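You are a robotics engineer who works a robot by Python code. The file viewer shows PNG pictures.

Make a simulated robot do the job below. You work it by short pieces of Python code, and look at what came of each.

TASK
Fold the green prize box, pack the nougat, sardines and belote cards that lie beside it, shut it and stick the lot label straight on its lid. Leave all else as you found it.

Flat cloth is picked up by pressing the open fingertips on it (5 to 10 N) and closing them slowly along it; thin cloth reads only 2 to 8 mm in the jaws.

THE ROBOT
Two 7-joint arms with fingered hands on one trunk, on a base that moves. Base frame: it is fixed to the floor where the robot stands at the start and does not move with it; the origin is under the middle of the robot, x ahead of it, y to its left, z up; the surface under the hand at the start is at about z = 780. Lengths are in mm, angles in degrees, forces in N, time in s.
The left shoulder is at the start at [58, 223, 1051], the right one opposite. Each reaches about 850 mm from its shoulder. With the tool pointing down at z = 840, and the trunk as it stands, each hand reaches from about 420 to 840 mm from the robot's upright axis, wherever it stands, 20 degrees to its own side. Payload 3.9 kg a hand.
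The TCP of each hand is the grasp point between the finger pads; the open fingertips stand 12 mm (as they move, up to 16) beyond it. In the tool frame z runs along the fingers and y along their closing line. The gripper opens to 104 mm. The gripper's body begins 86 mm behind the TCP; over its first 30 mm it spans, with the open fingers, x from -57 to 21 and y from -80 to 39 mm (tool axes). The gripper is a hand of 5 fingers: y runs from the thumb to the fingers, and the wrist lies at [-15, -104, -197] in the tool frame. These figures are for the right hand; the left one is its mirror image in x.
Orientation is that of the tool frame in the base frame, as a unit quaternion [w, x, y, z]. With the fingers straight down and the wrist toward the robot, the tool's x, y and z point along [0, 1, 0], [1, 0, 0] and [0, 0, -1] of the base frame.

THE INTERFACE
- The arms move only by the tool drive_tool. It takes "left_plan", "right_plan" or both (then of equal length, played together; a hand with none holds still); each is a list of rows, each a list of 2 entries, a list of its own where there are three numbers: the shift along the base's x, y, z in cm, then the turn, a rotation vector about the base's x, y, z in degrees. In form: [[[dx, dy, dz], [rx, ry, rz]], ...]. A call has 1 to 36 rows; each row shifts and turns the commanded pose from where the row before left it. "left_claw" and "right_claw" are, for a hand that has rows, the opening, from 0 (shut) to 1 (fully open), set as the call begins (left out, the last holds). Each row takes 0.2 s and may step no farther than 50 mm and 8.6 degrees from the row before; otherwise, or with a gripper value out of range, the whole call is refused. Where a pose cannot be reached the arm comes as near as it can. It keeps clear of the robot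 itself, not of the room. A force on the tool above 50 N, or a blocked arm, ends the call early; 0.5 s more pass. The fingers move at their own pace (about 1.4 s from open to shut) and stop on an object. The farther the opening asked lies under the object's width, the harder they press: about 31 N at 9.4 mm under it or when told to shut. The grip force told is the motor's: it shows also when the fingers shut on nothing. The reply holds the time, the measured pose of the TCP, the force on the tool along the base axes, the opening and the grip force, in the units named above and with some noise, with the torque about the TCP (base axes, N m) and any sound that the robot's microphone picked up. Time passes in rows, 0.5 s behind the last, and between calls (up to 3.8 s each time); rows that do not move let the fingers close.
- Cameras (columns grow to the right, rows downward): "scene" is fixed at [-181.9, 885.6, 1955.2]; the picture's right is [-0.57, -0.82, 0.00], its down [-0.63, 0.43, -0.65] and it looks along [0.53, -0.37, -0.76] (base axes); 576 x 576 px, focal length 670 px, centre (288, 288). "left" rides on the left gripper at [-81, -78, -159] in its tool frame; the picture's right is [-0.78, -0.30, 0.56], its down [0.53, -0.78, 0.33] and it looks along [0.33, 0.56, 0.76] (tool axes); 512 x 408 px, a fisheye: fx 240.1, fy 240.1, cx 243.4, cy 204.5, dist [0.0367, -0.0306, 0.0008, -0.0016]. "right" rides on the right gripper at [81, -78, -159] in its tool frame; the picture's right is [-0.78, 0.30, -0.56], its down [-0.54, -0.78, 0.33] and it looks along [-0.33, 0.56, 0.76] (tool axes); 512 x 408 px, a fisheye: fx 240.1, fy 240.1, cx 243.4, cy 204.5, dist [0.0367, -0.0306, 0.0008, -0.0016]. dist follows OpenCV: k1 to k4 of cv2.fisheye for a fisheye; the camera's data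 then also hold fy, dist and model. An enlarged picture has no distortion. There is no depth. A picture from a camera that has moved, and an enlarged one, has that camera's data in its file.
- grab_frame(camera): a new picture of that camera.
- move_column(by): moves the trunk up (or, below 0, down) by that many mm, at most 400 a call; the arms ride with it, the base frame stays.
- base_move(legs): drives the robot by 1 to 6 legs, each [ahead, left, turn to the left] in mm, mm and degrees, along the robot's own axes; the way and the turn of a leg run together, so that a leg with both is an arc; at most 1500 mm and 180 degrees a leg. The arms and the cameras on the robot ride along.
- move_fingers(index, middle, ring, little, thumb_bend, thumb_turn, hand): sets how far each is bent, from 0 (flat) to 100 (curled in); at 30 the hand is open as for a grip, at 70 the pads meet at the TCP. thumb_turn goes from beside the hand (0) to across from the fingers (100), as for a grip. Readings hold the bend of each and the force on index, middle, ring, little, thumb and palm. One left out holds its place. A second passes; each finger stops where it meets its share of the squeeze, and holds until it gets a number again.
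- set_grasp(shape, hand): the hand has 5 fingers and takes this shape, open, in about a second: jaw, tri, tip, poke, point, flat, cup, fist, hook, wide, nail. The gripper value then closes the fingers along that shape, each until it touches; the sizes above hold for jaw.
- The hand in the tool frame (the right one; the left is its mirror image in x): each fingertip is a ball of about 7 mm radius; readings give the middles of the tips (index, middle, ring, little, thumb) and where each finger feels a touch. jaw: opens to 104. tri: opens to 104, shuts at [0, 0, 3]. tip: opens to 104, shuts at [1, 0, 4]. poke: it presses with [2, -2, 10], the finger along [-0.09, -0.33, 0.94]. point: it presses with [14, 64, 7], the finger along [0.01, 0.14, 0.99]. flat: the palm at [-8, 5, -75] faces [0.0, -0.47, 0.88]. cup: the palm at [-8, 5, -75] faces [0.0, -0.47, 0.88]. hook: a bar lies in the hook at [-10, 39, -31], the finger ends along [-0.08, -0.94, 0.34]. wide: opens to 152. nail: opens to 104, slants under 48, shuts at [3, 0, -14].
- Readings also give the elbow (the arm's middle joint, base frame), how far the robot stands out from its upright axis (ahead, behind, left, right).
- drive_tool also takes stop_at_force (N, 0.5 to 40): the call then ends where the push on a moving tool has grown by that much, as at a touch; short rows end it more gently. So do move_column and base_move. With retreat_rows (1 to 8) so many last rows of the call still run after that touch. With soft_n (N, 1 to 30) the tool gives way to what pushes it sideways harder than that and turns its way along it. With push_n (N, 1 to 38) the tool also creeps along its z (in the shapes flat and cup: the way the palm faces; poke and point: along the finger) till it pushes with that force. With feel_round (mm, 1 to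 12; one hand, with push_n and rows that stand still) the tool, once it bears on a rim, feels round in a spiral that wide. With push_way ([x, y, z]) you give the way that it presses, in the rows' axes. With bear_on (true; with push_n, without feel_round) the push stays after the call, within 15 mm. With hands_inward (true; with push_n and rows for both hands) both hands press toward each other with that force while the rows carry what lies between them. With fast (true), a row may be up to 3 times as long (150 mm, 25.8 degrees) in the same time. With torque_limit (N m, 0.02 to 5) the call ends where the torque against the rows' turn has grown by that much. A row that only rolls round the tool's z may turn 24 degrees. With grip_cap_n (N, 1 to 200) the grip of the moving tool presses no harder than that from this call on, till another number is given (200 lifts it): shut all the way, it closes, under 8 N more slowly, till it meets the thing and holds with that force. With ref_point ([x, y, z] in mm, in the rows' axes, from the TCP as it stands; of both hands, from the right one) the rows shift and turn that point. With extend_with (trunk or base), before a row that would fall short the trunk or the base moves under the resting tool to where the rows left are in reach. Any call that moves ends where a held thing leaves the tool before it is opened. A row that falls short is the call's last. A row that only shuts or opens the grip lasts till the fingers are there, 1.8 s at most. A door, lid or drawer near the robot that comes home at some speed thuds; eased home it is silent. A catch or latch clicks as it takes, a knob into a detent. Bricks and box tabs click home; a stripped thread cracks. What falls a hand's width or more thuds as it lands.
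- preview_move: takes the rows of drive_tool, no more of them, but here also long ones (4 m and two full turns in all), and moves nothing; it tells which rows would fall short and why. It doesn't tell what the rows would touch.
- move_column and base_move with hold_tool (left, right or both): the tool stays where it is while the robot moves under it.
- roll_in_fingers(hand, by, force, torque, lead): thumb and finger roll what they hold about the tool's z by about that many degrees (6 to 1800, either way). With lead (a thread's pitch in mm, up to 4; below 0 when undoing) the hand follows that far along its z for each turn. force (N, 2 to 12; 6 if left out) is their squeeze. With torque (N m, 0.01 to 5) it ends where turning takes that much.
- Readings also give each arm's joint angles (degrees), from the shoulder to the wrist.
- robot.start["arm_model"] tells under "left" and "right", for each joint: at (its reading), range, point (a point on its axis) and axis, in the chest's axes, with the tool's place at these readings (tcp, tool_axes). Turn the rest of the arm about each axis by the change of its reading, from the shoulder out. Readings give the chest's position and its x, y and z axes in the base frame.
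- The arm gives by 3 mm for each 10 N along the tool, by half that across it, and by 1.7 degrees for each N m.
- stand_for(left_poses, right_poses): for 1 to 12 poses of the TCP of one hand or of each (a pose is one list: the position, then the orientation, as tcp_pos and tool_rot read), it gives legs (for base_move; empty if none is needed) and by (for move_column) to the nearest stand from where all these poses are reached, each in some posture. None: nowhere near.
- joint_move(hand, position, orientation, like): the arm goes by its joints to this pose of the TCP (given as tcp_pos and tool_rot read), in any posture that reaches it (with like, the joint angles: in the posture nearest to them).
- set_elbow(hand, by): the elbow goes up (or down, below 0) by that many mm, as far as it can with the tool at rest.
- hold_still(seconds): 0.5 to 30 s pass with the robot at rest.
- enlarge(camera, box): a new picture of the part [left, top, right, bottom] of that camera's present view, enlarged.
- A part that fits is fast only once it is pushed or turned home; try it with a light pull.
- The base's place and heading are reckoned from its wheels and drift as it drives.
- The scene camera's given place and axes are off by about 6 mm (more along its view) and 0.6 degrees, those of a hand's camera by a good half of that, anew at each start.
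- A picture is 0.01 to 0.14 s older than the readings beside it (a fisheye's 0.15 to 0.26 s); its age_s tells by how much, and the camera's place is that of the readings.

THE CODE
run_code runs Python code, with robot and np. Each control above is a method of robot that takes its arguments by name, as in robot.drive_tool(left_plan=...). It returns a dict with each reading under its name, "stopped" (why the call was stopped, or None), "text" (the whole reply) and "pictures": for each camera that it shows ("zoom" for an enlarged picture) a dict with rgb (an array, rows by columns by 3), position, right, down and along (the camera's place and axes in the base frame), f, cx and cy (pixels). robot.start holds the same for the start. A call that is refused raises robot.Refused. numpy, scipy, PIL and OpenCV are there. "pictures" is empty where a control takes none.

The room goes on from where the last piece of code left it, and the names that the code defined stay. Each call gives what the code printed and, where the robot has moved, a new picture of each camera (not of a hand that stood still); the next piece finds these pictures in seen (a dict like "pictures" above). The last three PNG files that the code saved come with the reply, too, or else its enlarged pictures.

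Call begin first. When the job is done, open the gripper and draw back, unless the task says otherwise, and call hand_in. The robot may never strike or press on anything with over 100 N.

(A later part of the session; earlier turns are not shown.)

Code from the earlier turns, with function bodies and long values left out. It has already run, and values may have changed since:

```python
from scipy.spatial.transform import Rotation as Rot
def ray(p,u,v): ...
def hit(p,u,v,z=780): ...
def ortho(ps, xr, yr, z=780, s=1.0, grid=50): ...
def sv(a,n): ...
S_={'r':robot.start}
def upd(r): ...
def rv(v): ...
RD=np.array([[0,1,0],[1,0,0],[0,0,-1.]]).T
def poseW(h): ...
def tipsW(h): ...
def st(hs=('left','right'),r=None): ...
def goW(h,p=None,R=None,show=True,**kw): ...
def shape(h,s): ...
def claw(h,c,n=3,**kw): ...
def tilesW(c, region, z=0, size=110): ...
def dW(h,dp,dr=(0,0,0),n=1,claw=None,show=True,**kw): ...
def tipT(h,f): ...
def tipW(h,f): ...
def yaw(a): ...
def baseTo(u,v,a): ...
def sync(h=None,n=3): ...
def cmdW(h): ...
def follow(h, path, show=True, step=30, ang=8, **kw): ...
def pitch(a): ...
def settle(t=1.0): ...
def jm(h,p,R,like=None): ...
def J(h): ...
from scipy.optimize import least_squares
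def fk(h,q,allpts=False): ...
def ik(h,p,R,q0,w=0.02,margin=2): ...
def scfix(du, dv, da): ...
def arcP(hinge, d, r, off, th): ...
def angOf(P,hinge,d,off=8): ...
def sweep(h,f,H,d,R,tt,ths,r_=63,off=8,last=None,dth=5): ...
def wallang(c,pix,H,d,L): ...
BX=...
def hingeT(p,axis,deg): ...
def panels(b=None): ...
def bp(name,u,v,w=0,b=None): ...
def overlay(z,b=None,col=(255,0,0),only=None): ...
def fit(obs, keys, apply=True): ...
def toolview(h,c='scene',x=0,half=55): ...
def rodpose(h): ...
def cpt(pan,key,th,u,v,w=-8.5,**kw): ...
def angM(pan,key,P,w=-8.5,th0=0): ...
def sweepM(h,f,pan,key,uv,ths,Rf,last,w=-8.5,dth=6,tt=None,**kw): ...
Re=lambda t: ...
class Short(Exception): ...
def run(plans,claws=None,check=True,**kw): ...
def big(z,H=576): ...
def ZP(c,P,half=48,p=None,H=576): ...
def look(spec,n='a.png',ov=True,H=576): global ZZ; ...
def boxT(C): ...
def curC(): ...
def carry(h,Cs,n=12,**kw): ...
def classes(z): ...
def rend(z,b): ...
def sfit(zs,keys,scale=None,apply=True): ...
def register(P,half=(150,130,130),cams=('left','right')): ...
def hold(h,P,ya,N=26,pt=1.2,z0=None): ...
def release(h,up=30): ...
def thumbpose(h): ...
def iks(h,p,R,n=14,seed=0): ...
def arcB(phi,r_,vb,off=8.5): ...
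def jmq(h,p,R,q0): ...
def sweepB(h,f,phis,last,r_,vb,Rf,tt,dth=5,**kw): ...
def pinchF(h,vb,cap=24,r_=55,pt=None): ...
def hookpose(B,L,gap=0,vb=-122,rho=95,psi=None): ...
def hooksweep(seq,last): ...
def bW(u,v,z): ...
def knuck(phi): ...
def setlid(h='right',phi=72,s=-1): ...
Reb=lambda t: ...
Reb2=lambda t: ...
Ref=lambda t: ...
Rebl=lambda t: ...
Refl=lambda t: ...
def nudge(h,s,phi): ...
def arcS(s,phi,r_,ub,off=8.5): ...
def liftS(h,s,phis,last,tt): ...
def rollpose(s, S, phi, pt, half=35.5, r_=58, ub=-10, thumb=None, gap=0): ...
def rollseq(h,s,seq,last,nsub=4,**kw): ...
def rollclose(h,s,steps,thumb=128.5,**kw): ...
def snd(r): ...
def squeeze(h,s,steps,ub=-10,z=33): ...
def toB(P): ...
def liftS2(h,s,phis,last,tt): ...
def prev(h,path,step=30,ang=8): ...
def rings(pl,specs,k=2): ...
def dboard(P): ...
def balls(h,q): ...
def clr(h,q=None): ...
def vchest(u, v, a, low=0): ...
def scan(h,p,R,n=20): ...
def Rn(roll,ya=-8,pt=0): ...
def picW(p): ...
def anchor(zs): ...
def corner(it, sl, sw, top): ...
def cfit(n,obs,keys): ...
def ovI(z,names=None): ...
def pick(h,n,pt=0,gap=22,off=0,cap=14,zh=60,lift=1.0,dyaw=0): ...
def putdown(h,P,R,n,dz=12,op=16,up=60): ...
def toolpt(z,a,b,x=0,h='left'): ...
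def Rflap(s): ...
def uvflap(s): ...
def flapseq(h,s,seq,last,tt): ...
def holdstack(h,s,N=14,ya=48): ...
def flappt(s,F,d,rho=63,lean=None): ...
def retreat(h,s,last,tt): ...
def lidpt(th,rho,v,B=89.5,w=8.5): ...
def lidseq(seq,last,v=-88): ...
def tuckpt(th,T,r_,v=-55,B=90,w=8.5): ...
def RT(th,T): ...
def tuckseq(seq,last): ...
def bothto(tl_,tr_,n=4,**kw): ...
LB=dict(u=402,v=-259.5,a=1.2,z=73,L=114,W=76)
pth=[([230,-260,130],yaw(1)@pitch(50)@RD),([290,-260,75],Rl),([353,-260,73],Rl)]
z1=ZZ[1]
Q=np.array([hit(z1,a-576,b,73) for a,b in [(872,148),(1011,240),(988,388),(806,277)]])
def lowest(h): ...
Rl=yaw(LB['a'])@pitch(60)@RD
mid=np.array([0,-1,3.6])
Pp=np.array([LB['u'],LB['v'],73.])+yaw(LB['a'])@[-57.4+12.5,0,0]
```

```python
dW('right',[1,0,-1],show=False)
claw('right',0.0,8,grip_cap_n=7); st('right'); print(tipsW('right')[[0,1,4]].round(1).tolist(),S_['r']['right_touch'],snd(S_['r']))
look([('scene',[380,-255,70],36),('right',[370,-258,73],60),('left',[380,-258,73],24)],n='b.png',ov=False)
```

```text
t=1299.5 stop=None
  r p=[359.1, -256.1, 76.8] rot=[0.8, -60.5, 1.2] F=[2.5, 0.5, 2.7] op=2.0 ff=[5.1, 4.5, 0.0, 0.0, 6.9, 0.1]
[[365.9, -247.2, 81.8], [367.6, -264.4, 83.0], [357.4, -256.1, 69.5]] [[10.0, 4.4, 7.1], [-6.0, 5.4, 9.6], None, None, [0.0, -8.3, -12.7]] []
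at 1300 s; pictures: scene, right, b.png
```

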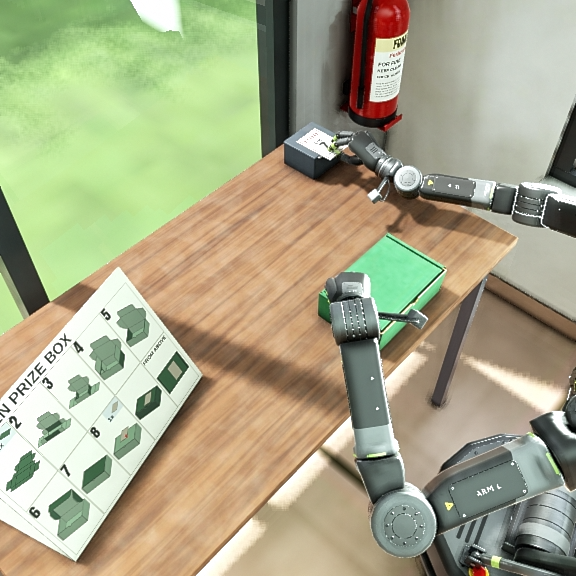

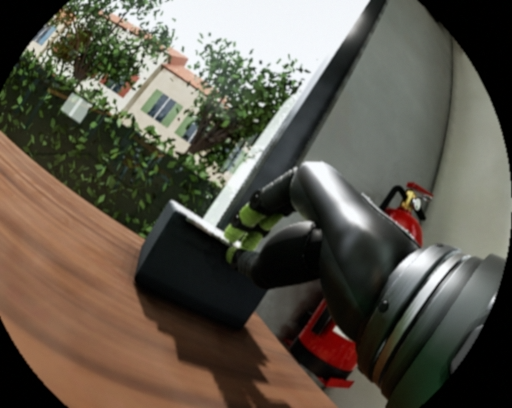

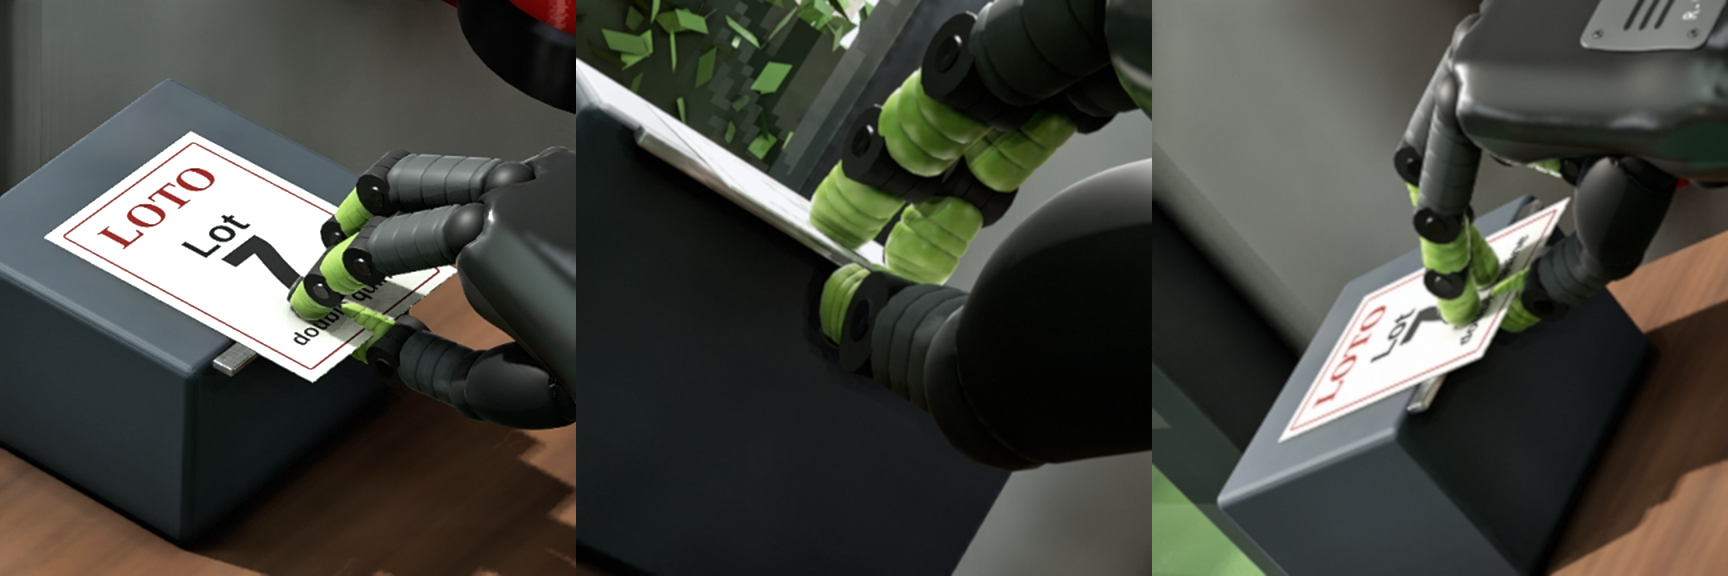

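```python
r=dW('right',[0,0,4],n=2); print(snd(r))
r=dW('right',[0,0,8],n=4,stop_at_force=4); print(snd(r),tipsW('right')[[0,1,4]].round(1).tolist(),S_['r']['right_touch'])
look([('scene',[380,-255,70],36),('right',[370,-258,73],60),('left',[380,-258,73],24)],n='b.png',ov=False)
```

```text
t=1300.3 stop=None
  r p=[359.7, -256.2, 80.3] rot=[0.8, -60.4, 1.4] F=[0.1, 0.8, 0.5] op=1.8 ff=[4.1, 3.0, 0.0, 0.1, 6.7, 0.0]
[]
t=1301.5 stop=None
  r p=[360.2, -256.9, 87.2] rot=[0.9, -60.3, 1.3] F=[-0.8, -0.4, 1.2] op=1.9 ff=[3.6, 1.9, 0.0, 0.0, 4.6, 0.0]
[] [[366.0, -247.4, 90.7], [366.7, -266.1, 92.2], [359.6, -256.8, 81.9]] [[9.3, 2.8, 5.9], [-9.6, 1.4, 4.6], None, None, [0.2, -4.9, -8.1]]
at 1301 s; pictures: scene, right, b.png
```

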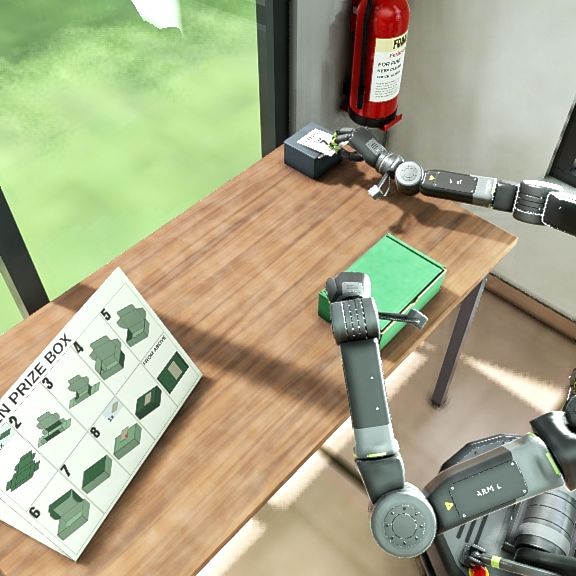

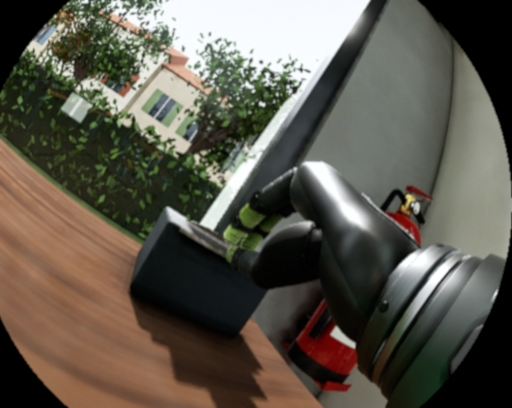

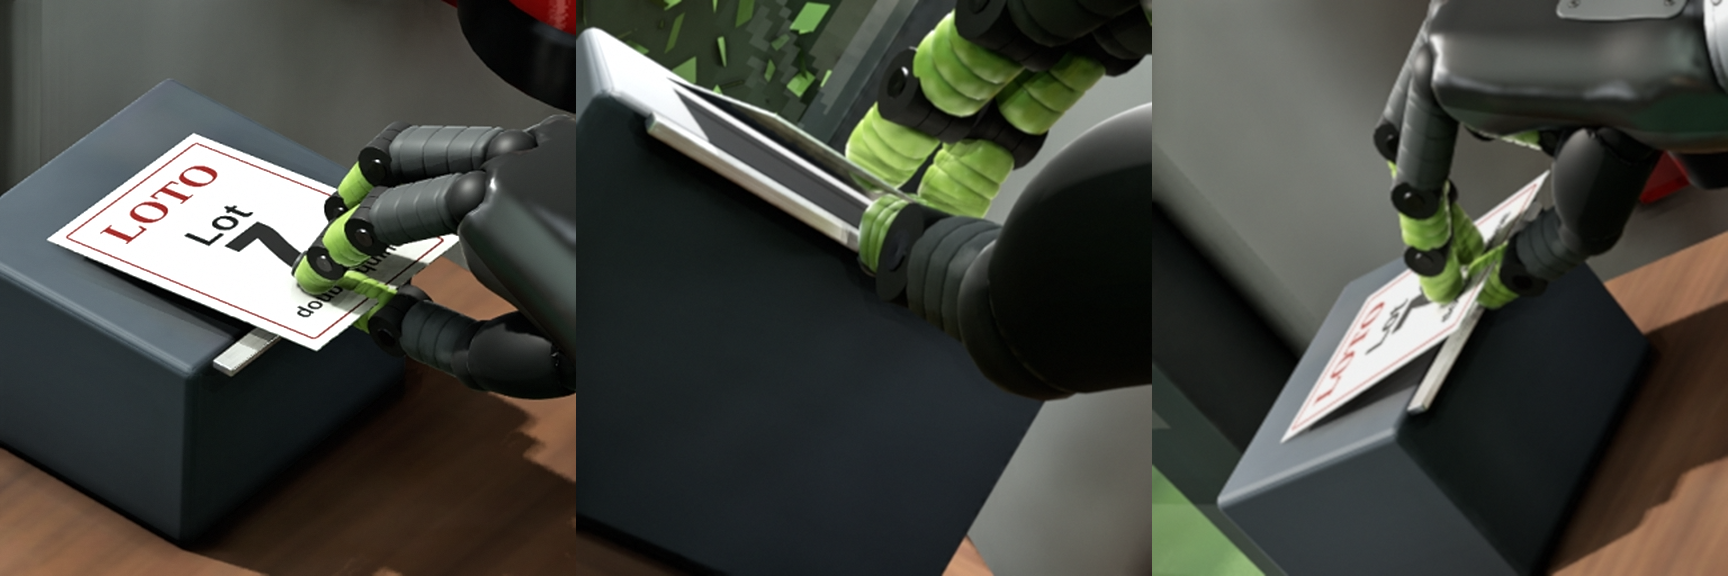

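```python
r=dW('right',[0,0,22],n=8,stop_at_force=4); print(snd(r),tipsW('right')[[0,1,4]].round(1).tolist(),S_['r']['right_touch'])
look([('scene',[390,-255,85],36),('right',[380,-258,90],60),('left',[390,-258,90],24)],n='b.png',ov=False)
```

```text
t=1303.5 stop=None
  r p=[358.6, -257.6, 109.2] rot=[0.9, -60.2, 1.4] F=[-0.3, -0.2, -0.1] op=0.4 ff=[2.4, 1.8, 0.0, 0.0, 4.1, 0.1]
[] [[364.9, -248.3, 111.7], [365.1, -266.9, 114.2], [356.9, -259.2, 103.4]] [[8.3, -0.6, 5.8], [-9.2, 1.2, 3.6], None, None, [-0.1, -0.1, 0.8]]
at 1304 s; pictures: scene, right, b.png
```

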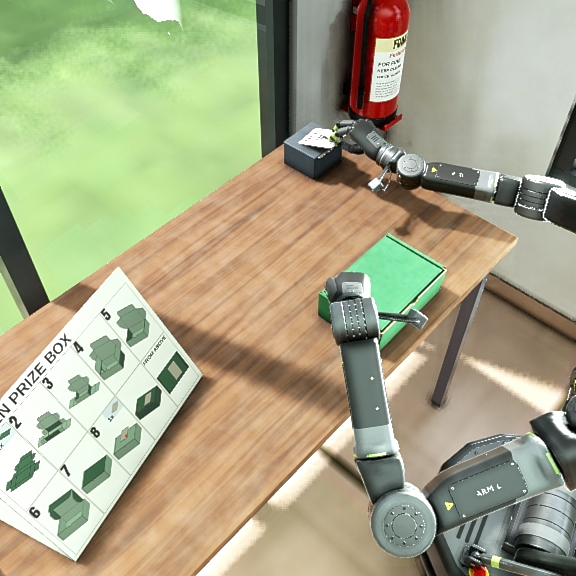

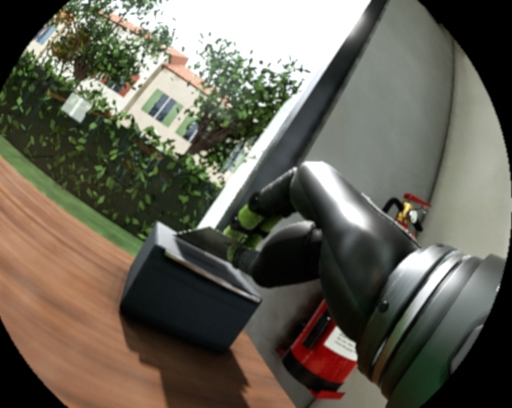

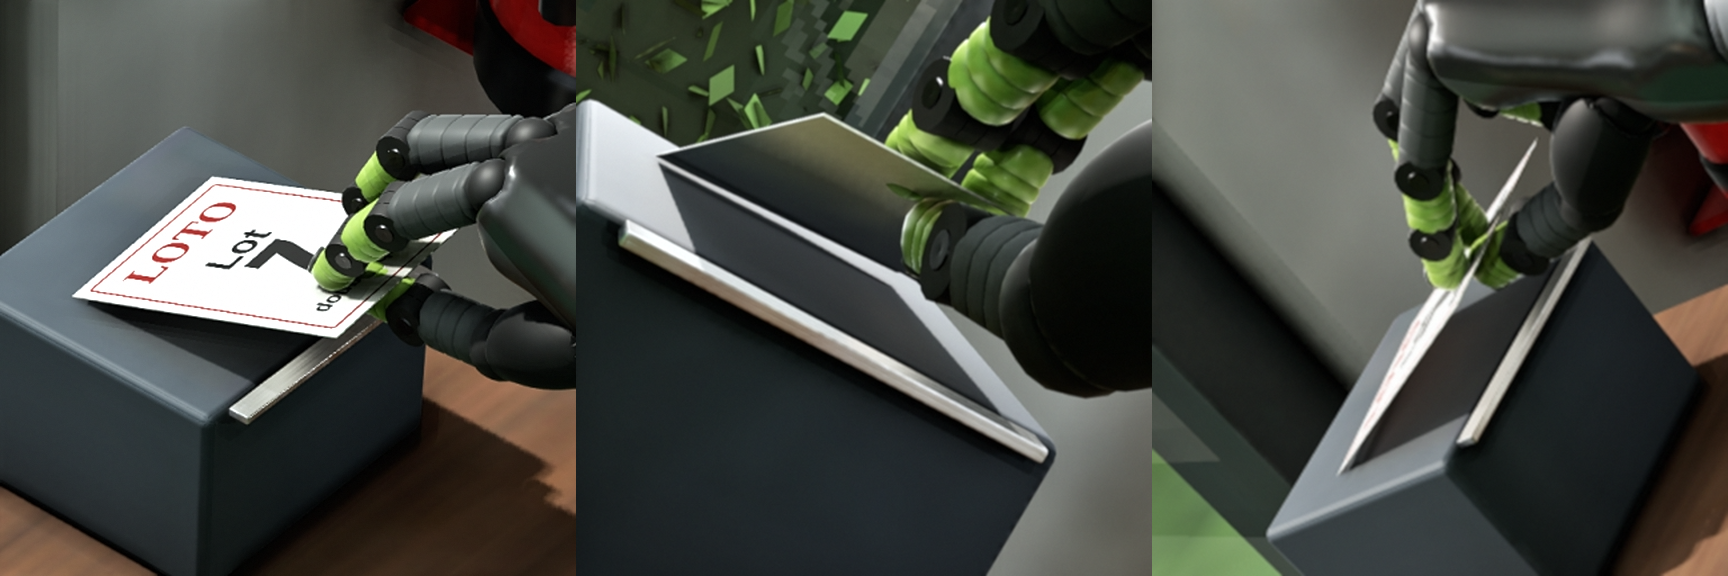

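```python
r=dW('right',[0,0,35],n=8); r=dW('right',[-60,0,10],n=8); print(snd(r),S_['r']['right_touch'])
p,R=poseW('right'); Pc=p+R@[0,0,45]
look([('scene',Pc,36),('right',Pc,60),('left',Pc,28)],n='b.png',ov=False,H=640)
```

```text
t=1305.7 stop=None
  r p=[358.2, -255.8, 145.1] rot=[0.8, -60.3, 1.3] F=[-0.2, -0.4, -0.9] op=0.3 ff=[2.1, 2.0, 0.0, 0.0, 4.1, 0.1]
t=1307.7 stop=None
  r p=[299.3, -256.0, 152.6] rot=[0.9, -60.2, 1.4] F=[0.1, -0.2, -0.9] op=0.5 ff=[2.5, 1.9, 0.0, 0.1, 4.5, 0.1]
[] [[7.7, 0.1, 2.9], [-9.4, 1.7, 2.5], None, None, [0.2, -0.6, 2.3]]
at 1308 s; pictures: scene, right, b.png
```

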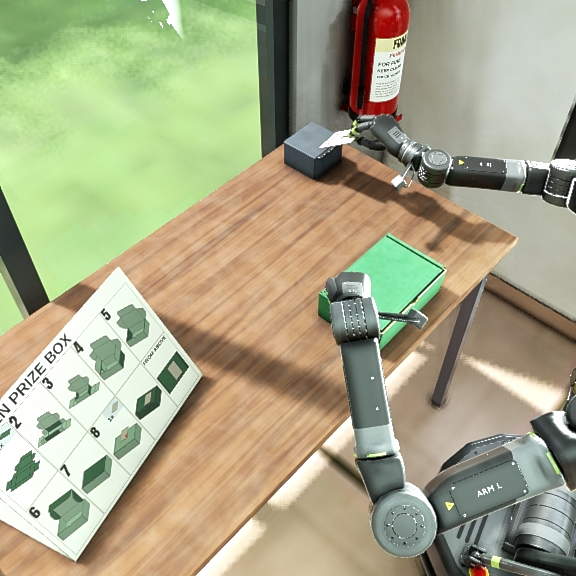

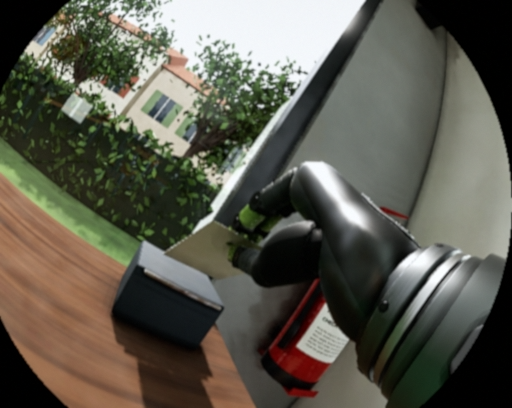

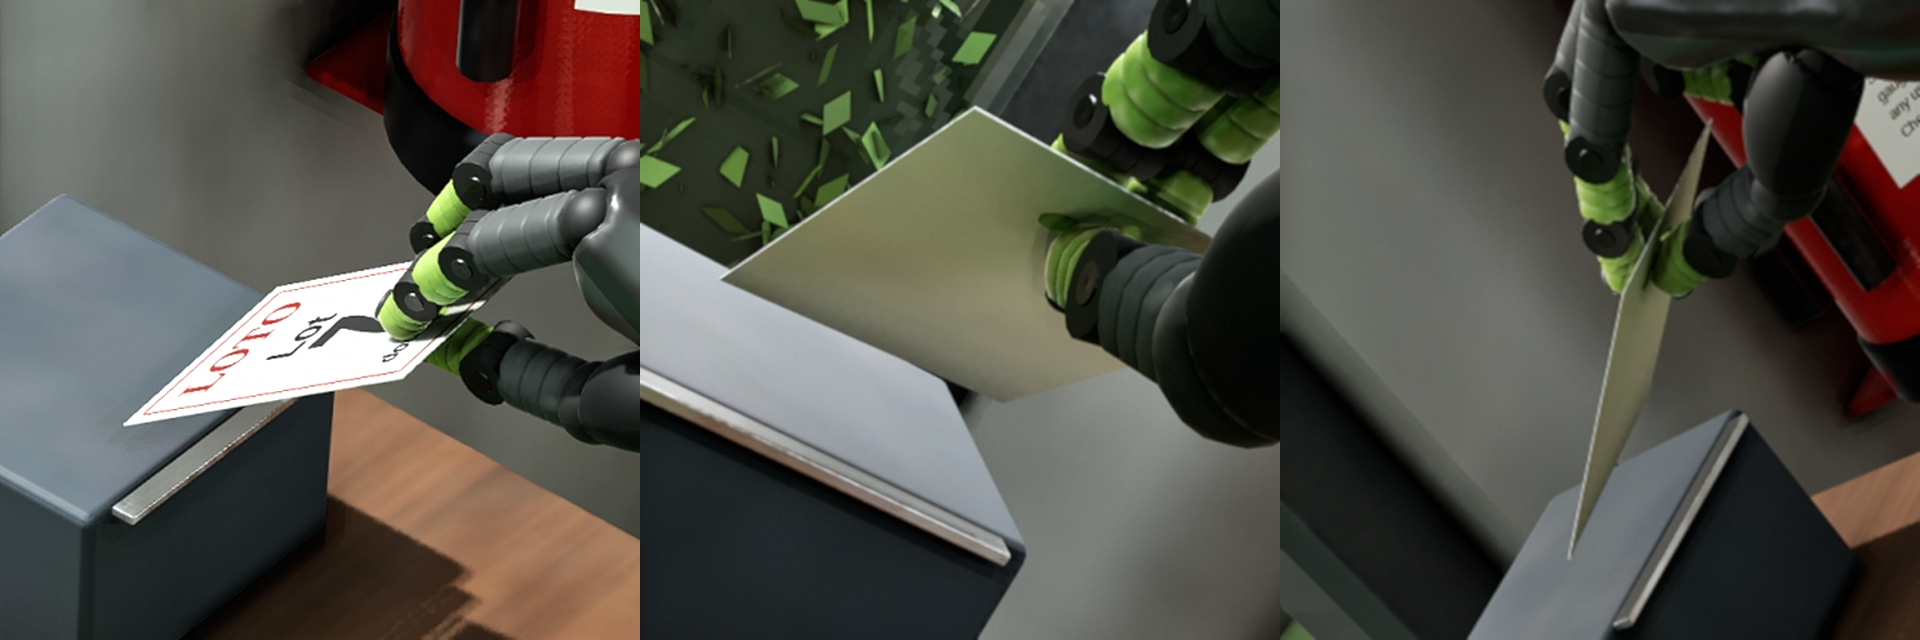

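```python
LC={'FL':(57.3,38.1),'FR':(57.3,-38.1),'NL':(-57.3,38.1),'NR':(-57.3,-38.1)}
def lfit(obs,c0,R0):
    def f(x):
        R=rv(x[3:])@R0; o=[]
        for z,a,b,k in obs: o+=list(np.cross(c0+x[:3]+R@np.r_[LC[k],0]-z['position'],ray(z,a,b)))
        return np.r_[o,1e-3*x]
    s=least_squares(f,np.zeros(6)); R=rv(s.x[3:])@R0; c=c0+s.x[:3]
    print('centre',c.round(1),'yaw,pitch,roll',Rot.from_matrix(R).as_euler('ZYX',degrees=True).round(1),'res',np.linalg.norm(s.fun[:-6].reshape(-1,3),axis=1).round(1)); return c,R
z0,z1,z2=ZZ
oR=[(z1,335,106,'NL'),(z1,80,278,'FL'),(z1,362,404,'FR')]; oS=[(z0,123,426,'FL'),(z0,402,379,'NL'),(z0,275,287,'FR')]; oL=[(z2,290,559,'FL'),(z2,432,120,'NR'),(z2,342,293,'NL')]
for o in (oR,oS,oR+oS+oL):
    c,R_=lfit(o,Pc,rv([0,33,0]))
    print('  in tool',(R.T@(c-p)).round(1),(R.T@R_).round(3).T.tolist())
LH=(R.T@(c-p),R.T@R_)
```

```text
centre [ 339.5 -257.   131.5] yaw,pitch,roll [ 2.5 34.  -2.9] res [0. 0. 0.]
  in tool [-2.2  1.6 45.4] [[0.013, -0.073, 0.997], [0.998, -0.06, -0.017], [0.062, 0.995, 0.072]]
centre [ 338.9 -261.9  124.2] yaw,pitch,roll [ 2.4 33.8 -4. ] res [0. 0. 0.]
  in tool [-7.1 -5.1 48.3] [[0.011, -0.071, 0.997], [0.997, -0.078, -0.016], [0.079, 0.994, 0.069]]
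centre [ 333.7 -255.2  130. ] yaw,pitch,roll [ 2.1 33.1 -3.5] res [2.7 2.5 1.8 0.8 0.9 0.1 3.2 3.1 1.7]
  in tool [-0.2 -2.5 41.1] [[0.007, -0.059, 0.998], [0.998, -0.067, -0.011], [0.068, 0.996, 0.058]]
at 1308 s; pictures: none, as the robot has not moved
```

```python
goW('right',[230,-190,190],yaw(10)@pitch(60)@RD,step=20); J('right')
baseTo(-690,130,13.9); baseTo(-690,130,-10); sync(n=2); st(); J('right'); J('left')
shape('left','point')
goW('left',bW(-40,200,170),yaw(-55)@pitch(10)@RD,show=False); ttL=tipT('left','index'); J('left')
look([('left',bW(0,0,60),100),('scene',bW(0,0,60),80)],n='a.png',ov=True)
```

```text
t=1309.4 stop=None
  r p=[231.5, -189.6, 189.7] rot=[5.2, -59.8, 8.6] F=[0.4, -0.9, 0.8] op=0.0 ff=[2.3, 2.4, 0.0, 0.1, 4.7, 0.0]
  j right [64.1, 56.6, -56.7, 101.2, -21.4, -42.0, 88.7] elbow [-193. -468.  175.]
None [-691.   132.1   13.7]
None [-689.4  129.   -10.9]
t=1315.0 stop=None
  l p=[-172.0, 163.0, 188.9] rot=[-9.9, -12.7, -73.8] F=[-0.1, 0.7, 0.1] op=5.0 ff=[0.1, 0.0, 0.0, 0.0, 0.0, 0.0]
  r p=[-66.3, -310.9, 190.9] rot=[-7.7, -59.8, -13.3] F=[0.5, 0.6, -0.3] op=0.0 ff=[2.5, 2.1, 0.0, 0.1, 4.6, 0.0]
  j right [65.6, 57.2, -58.7, 101.4, -21.6, -42.2, 90.0] elbow [-561. -394.  177.]
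  j left [72.7, 46.8, -38.4, 108.3, 91.5, -73.7, -11.3] elbow [-342.  524.  184.]
  j left [78.3, 43.5, -42.2, 88.0, 79.8, -74.9, -10.1] elbow [-320.  505.  199.]
at 1318 s; pictures: scene, right, left, a.png
```

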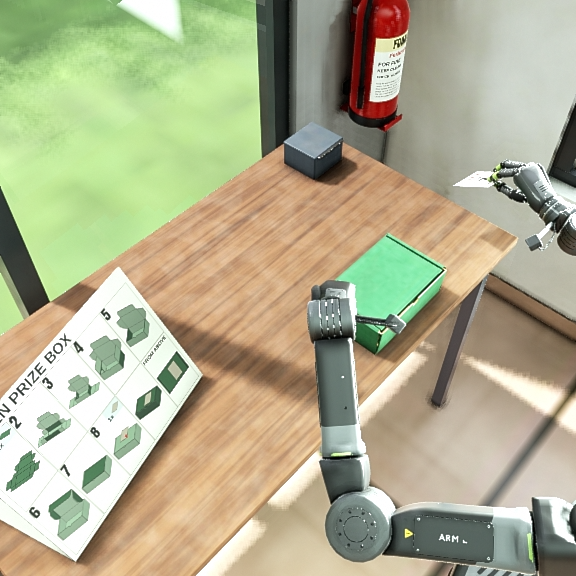

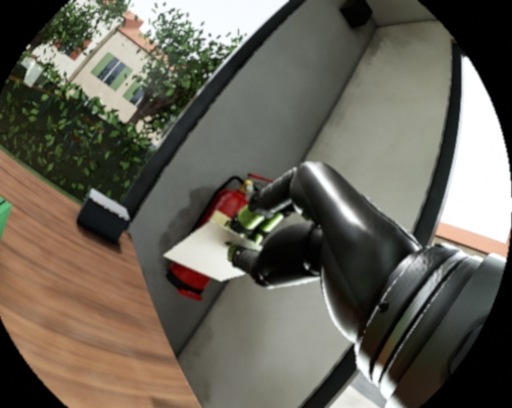

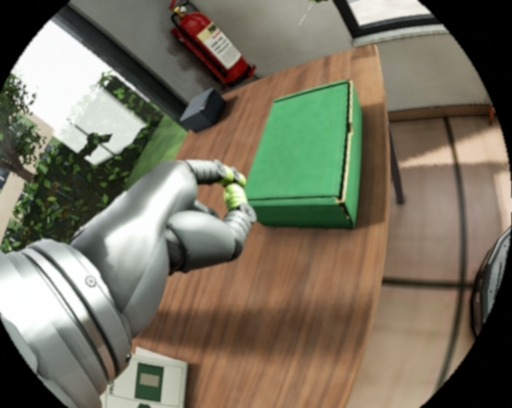

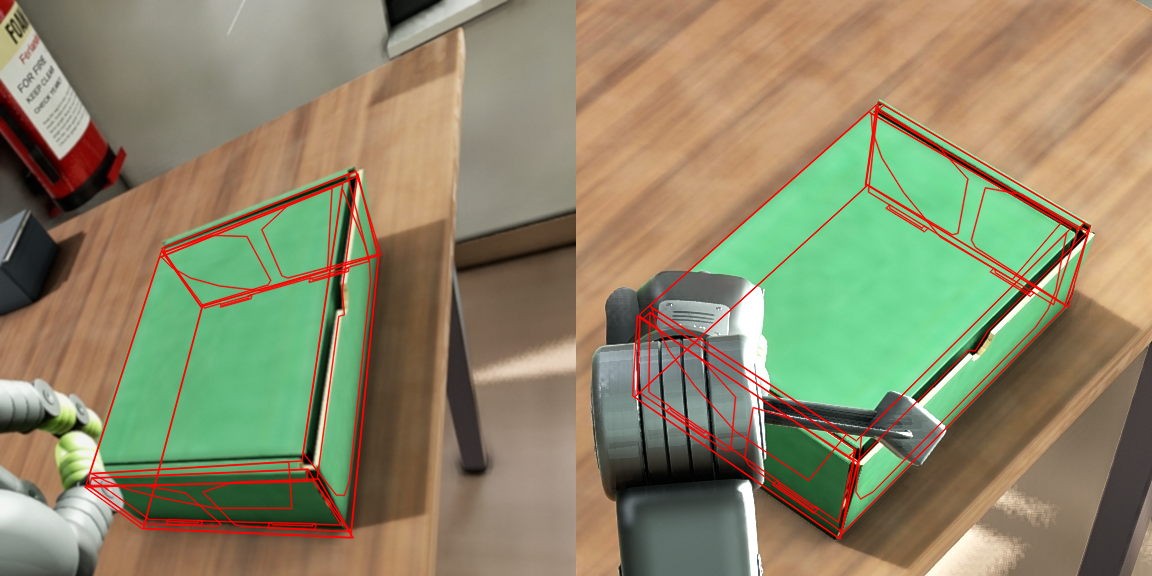

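```python
anchor([ZZ[0]])
ZL=78.8   # top of the lid in W
def labpose(alpha,gap,du=0,dv=0,dyaw=0,droll=0):
    Rl_=yaw(BX['a']+dyaw)@rv([0,alpha,0])@rv([droll,0,0])
    far=bW(57.3+du,-20+dv,0); far[2]=ZL+gap
    c=far-Rl_@[57.3,0,0]; R=Rl_@LH[1].T
    return c-R@LH[0],R
LH=(np.array([-1,-1,44.]),LH[1])
p1,R1=labpose(18,30)
pth=[([-60,-150,190],yaw(-8)@pitch(68)@RD),(p1+[0,0,40],R1),(p1,R1)]
print(p1.round(1),prev('right',pth))
for p_,R_ in pth:
    goW('right',p_,R_,step=20,show=False); J('right'); print(lowest('right'))
st('right')
look([('scene',bW(0,-20,100),70),('left',bW(0,-20,100),85),('right',p1+R1@[0,0,45],60)],n='b.png',ov=False,H=640)
```

```text
{'u': -6.5, 'v': 9.9, 'a': -0.6} miss 835.0
reframe [ 2.6 -7.3  0. ] -1.13 robot [-694.6  122.7   -9.6]
[-48.8  -1.9 138.7] ok
  j right [61.9, 41.0, -61.1, 106.7, -37.7, -53.6, 89.5] elbow [-504. -341.  128.]
(158, 'hand')
  j right [60.5, 21.6, -66.7, 98.1, -55.1, -57.2, 96.2] elbow [-453. -250.   84.]
(133, 'hand')
  j right [56.9, 21.1, -67.6, 93.9, -62.0, -56.2, 102.4] elbow [-464. -246.   69.]
(93, 'hand')
t=1323.7 stop=None
  r p=[-49.9, -3.1, 137.7] rot=[2.6, -75.3, -3.1] F=[0.2, -0.6, -0.4] op=0.0 ff=[2.5, 1.9, 0.0, 0.0, 4.4, 0.0]
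at 1324 s; pictures: scene, right, b.png
```

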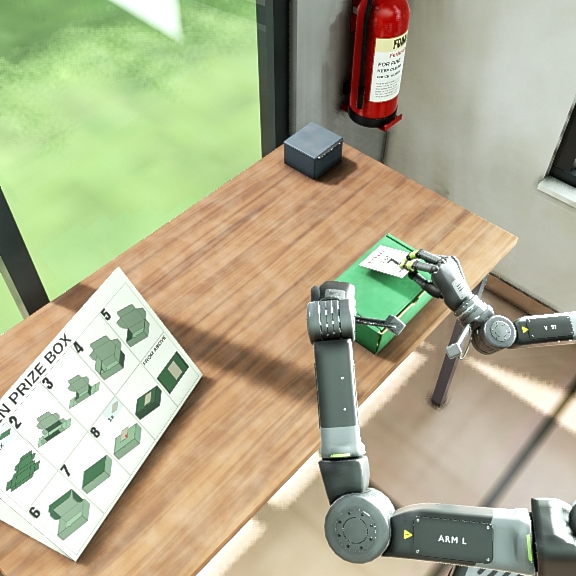

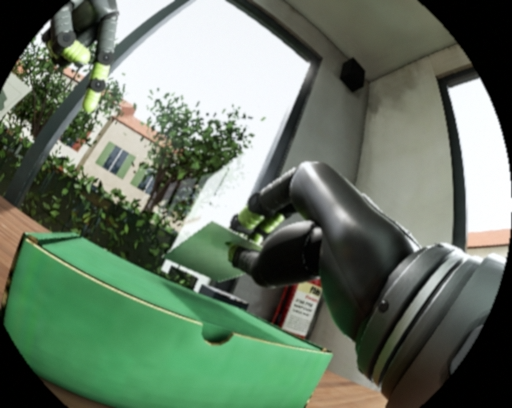

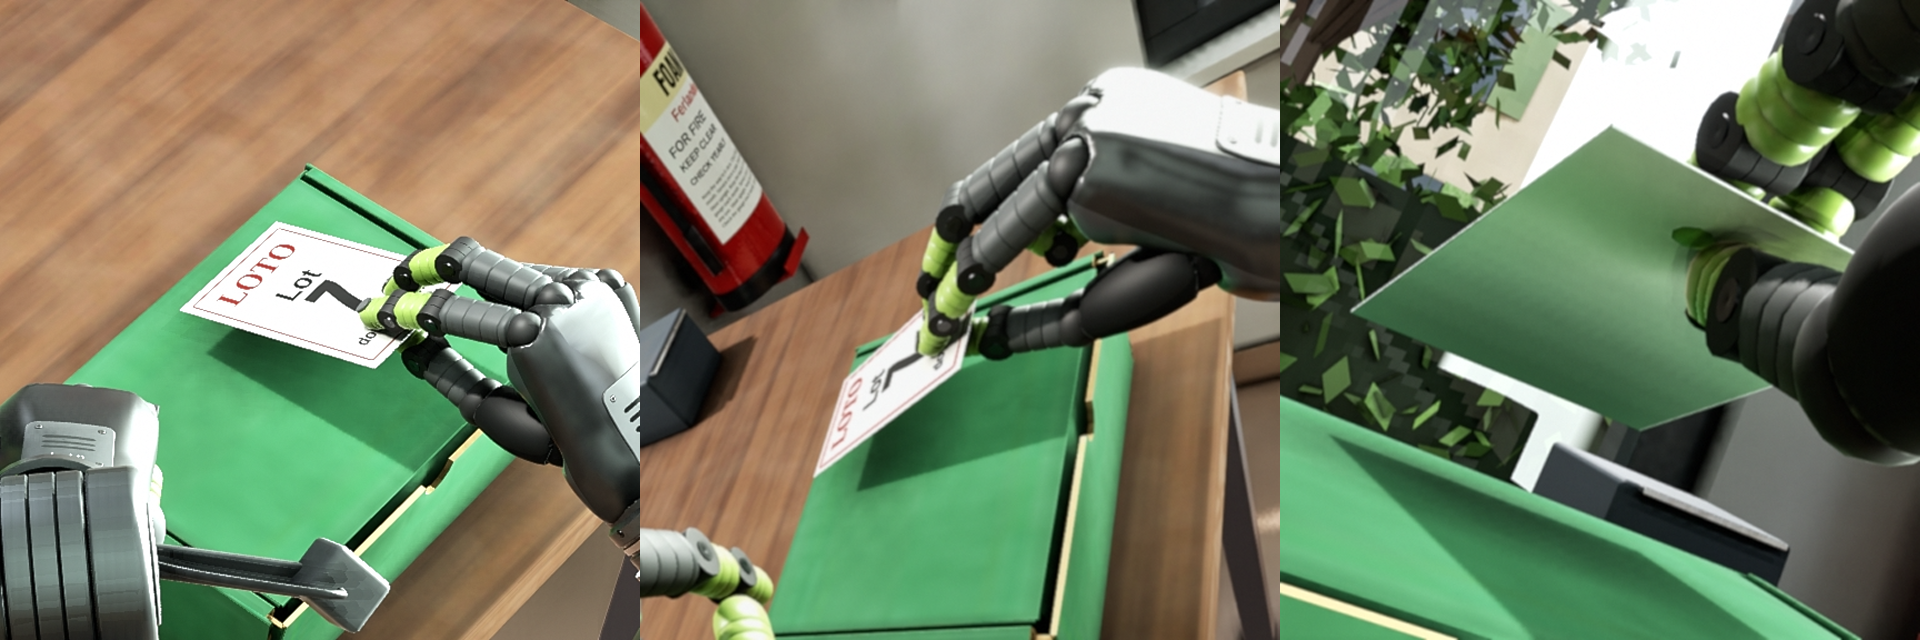

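```python
z0,z1,z2=ZZ; p,R=poseW('right')
oS=[(z0,180,311,'FL'),(z0,277,222,'FR'),(z0,376,369,'NL')]; oL=[(z1,173,478,'FL'),(z1,193,392,'FR'),(z1,320,368,'NL')]; oR=[(z2,331,125,'NL'),(z2,69,312,'FL'),(z2,362,429,'FR')]
for o in (oR,oS+oL,oR+oS+oL):
    c,R_=lfit(o,p+R@LH[0],R@LH[1])
    print('  in tool',(R.T@(c-p)).round(1),'far mid (box)',toB(c+R_@[57.3,0,0]).round(1),'corners z',[(c+R_@np.r_[LC[k],0])[2].round(1) for k in ('FL','FR')])
print(BX['a'])
```

```text
centre [-10.1  -3.7 124.6] yaw,pitch,roll [ 0.8 20.  -1.4] res [0. 0. 0.]
  in tool [-0.9 -2.5 41.9] far mid (box) [ 53.  -20.5 105. ] corners z [np.float64(104.1), np.float64(105.9)]
centre [ -3.1  -7.9 114.7] yaw,pitch,roll [ 2.8 19.6 -0.6] res [1.2 3.9 1.4 1.4 5.4 0.5]
  in tool [ -5.6 -10.1  51.1] far mid (box) [ 60.1 -22.9  95.5] corners z [np.float64(95.1), np.float64(95.9)]
centre [ -7.9  -2.2 122.5] yaw,pitch,roll [ 1.8 20.2 -1. ] res [2.2 3.3 4.1 0.8 1.5 1.8 2.6 7.8 2.2]
  in tool [ 0.4 -4.1 44.5] far mid (box) [ 55.1 -18.2 102.7] corners z [np.float64(102.1), np.float64(103.3)]
0.5241084270733694
at 1324 s; pictures: none, as the robot has not moved
```

```python
c,R_=lfit(oR,p+R@LH[0],R@LH[1]); LH=(R.T@(c-p)+[0,-0.8,1.0],R.T@R_)
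p1,R1=labpose(18,7)
goW('right',p1,R1,step=6); print(lowest('right'))
RLp=yaw(BX['a']-62)@pitch(5)@RD
goW('left',bW(45,60,135)-RLp@ttL,RLp,step=20); J('left')
look([('scene',bW(0,-20,80),62),('left',bW(0,-20,80),110),('right',p1+R1@[0,0,45],70)],n='b.png',ov=False,H=640)
```

```text
centre [-10.1  -3.7 124.6] yaw,pitch,roll [ 0.8 20.  -1.4] res [0. 0. 0.]
t=1325.0 stop=None
  r p=[-50.3, -4.7, 115.3] rot=[3.3, -77.1, -4.2] F=[-0.3, 0.4, -0.7] op=0.0 ff=[2.4, 2.1, 0.1, 0.0, 4.5, 0.1]
(66, 'hand')
t=1327.6 stop=None
  l p=[14.2, 138.6, 131.1] rot=[-2.6, -4.8, -61.3] F=[-0.2, 0.2, 0.7] op=0.0 ff=[0.1, 0.1, 0.0, 0.0, 0.1, 0.0]
  j left [86.6, 21.7, -48.2, 54.8, 77.1, -73.9, -28.8] elbow [-287.  389.  223.]
at 1328 s; pictures: scene, right, left, b.png
```

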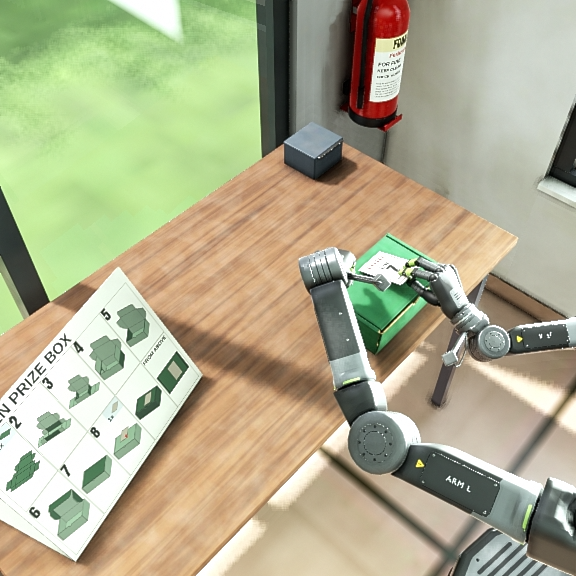

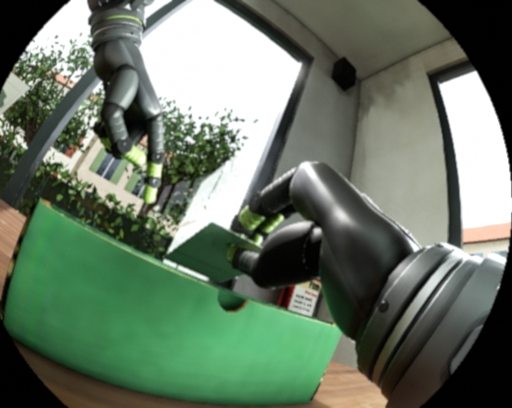

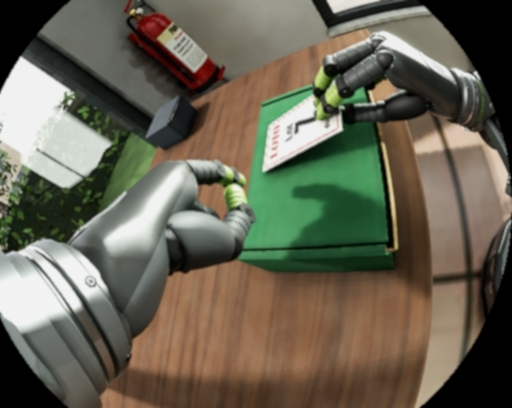

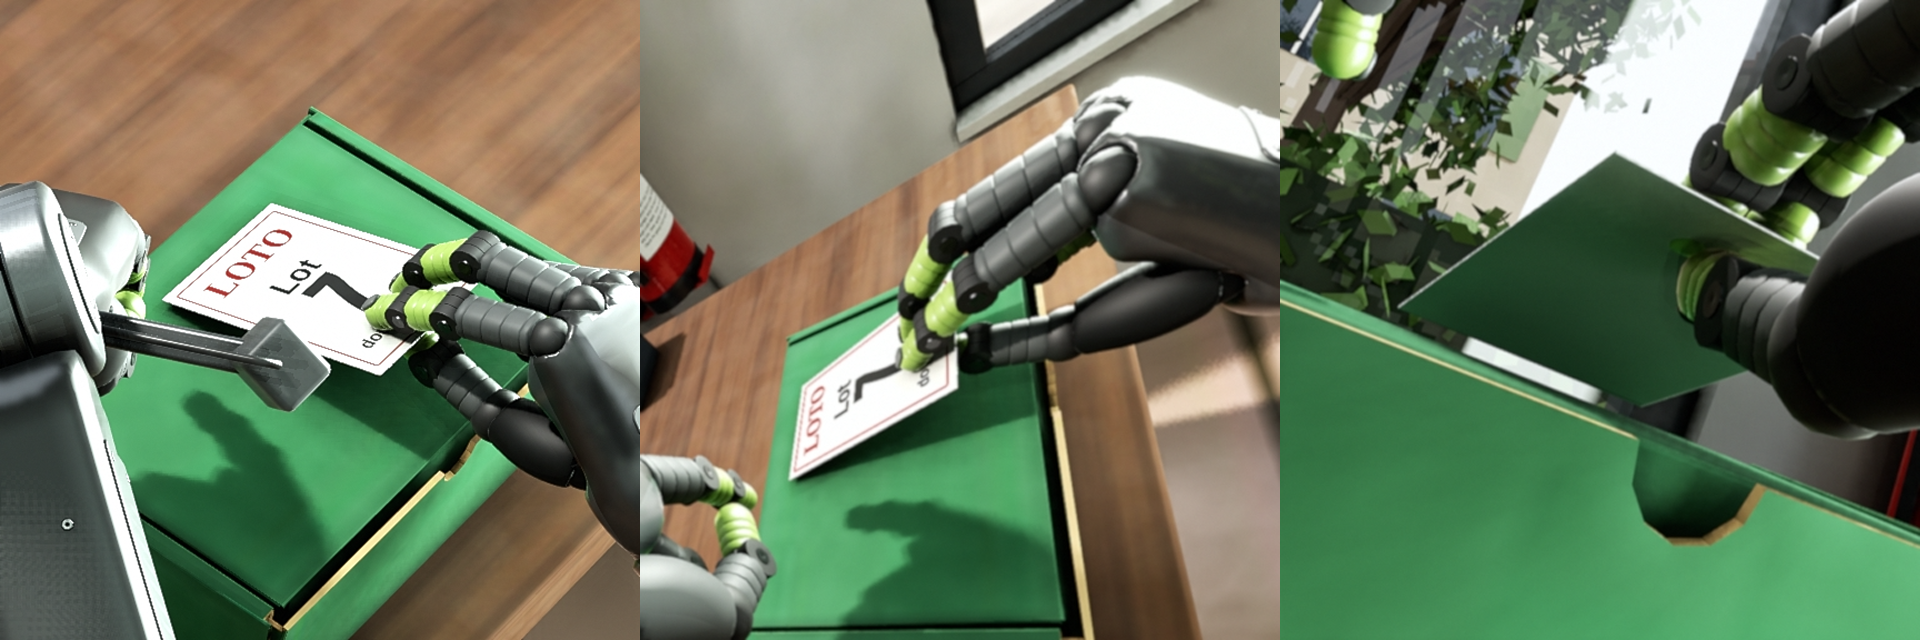

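```python
def lidview(c,zz=79.5,s=3.0,size=80):
    reg=((BX['u']-100,BX['u']+100),(BX['v']-135,BX['v']+135))
    return ortho(tilesW(c,reg,z=zz,size=size),*reg,z=zz,s=s,grid=0),reg
imL,reg=lidview('left'); imS,_=lidview('scene',size=70)
sv(np.hstack([imL,imS]),'b.png'); print(imL.shape,reg)
z2=ZZ[2]; p,R=poseW('right')
c,R_=lfit([(z2,335,152,'NL'),(z2,117,305,'FL'),(z2,361,407,'FR')],p+R@LH[0],R@LH[1]); print(toB(c+R_@[57.3,0,0]).round(1))
```

```text
(600, 810, 3) ((-109.47675724721638, 90.52324275278362), (-117.9415343156131, 152.0584656843869))
centre [ -8.1  -4.5 102.9] yaw,pitch,roll [ 0.7 17.9  0.6] res [0. 0. 0.]
[ 55.7 -21.4  85.3]
at 1328 s; pictures: b.png
```

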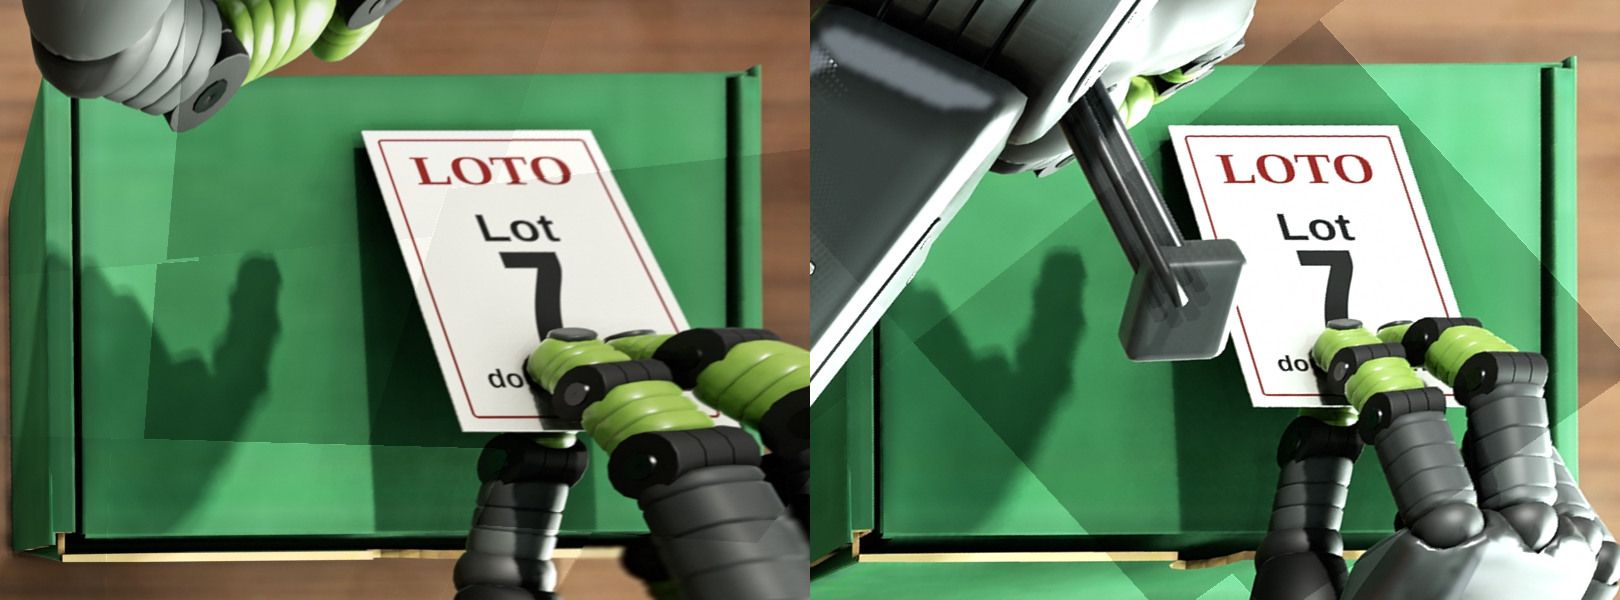

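```python
dW('right',[-2.8,1.8,0],n=2,show=False)
dW('right',[0,0,-4.5],n=3)
Pt=bW(57.3-17,-20,0); Pt[2]=ZL+5.3+7.5
goW('left',Pt+[0,0,22]-RLp@ttL,RLp,step=15,show=False)
goW('left',Pt+[0,0,5]-RLp@ttL,RLp,step=5); print(toB(tipW('left','index')).round(1))
look([('scene',bW(0,-20,80),62),('left',bW(20,-20,80),90),('right',poseW('right')[0]+R1@[0,0,45],70)],n='b.png',ov=False,H=640)
```

```text
t=1329.4 stop=None
  r p=[-51.0, -0.8, 111.7] rot=[3.2, -77.2, -4.3] F=[1.2, 0.0, -0.3] op=0.6 ff=[2.0, 1.8, 0.0, 0.0, 4.0, 0.0]
t=1333.0 stop=None
  l p=[11.3, 58.8, 92.3] rot=[-2.6, -4.9, -61.4] F=[0.3, 0.0, -0.2] op=0.0 ff=[0.1, 0.1, 0.0, 0.0, 0.0, 0.0]
[ 38.1 -20.4  97.6]
at 1333 s; pictures: scene, right, left, b.png
```

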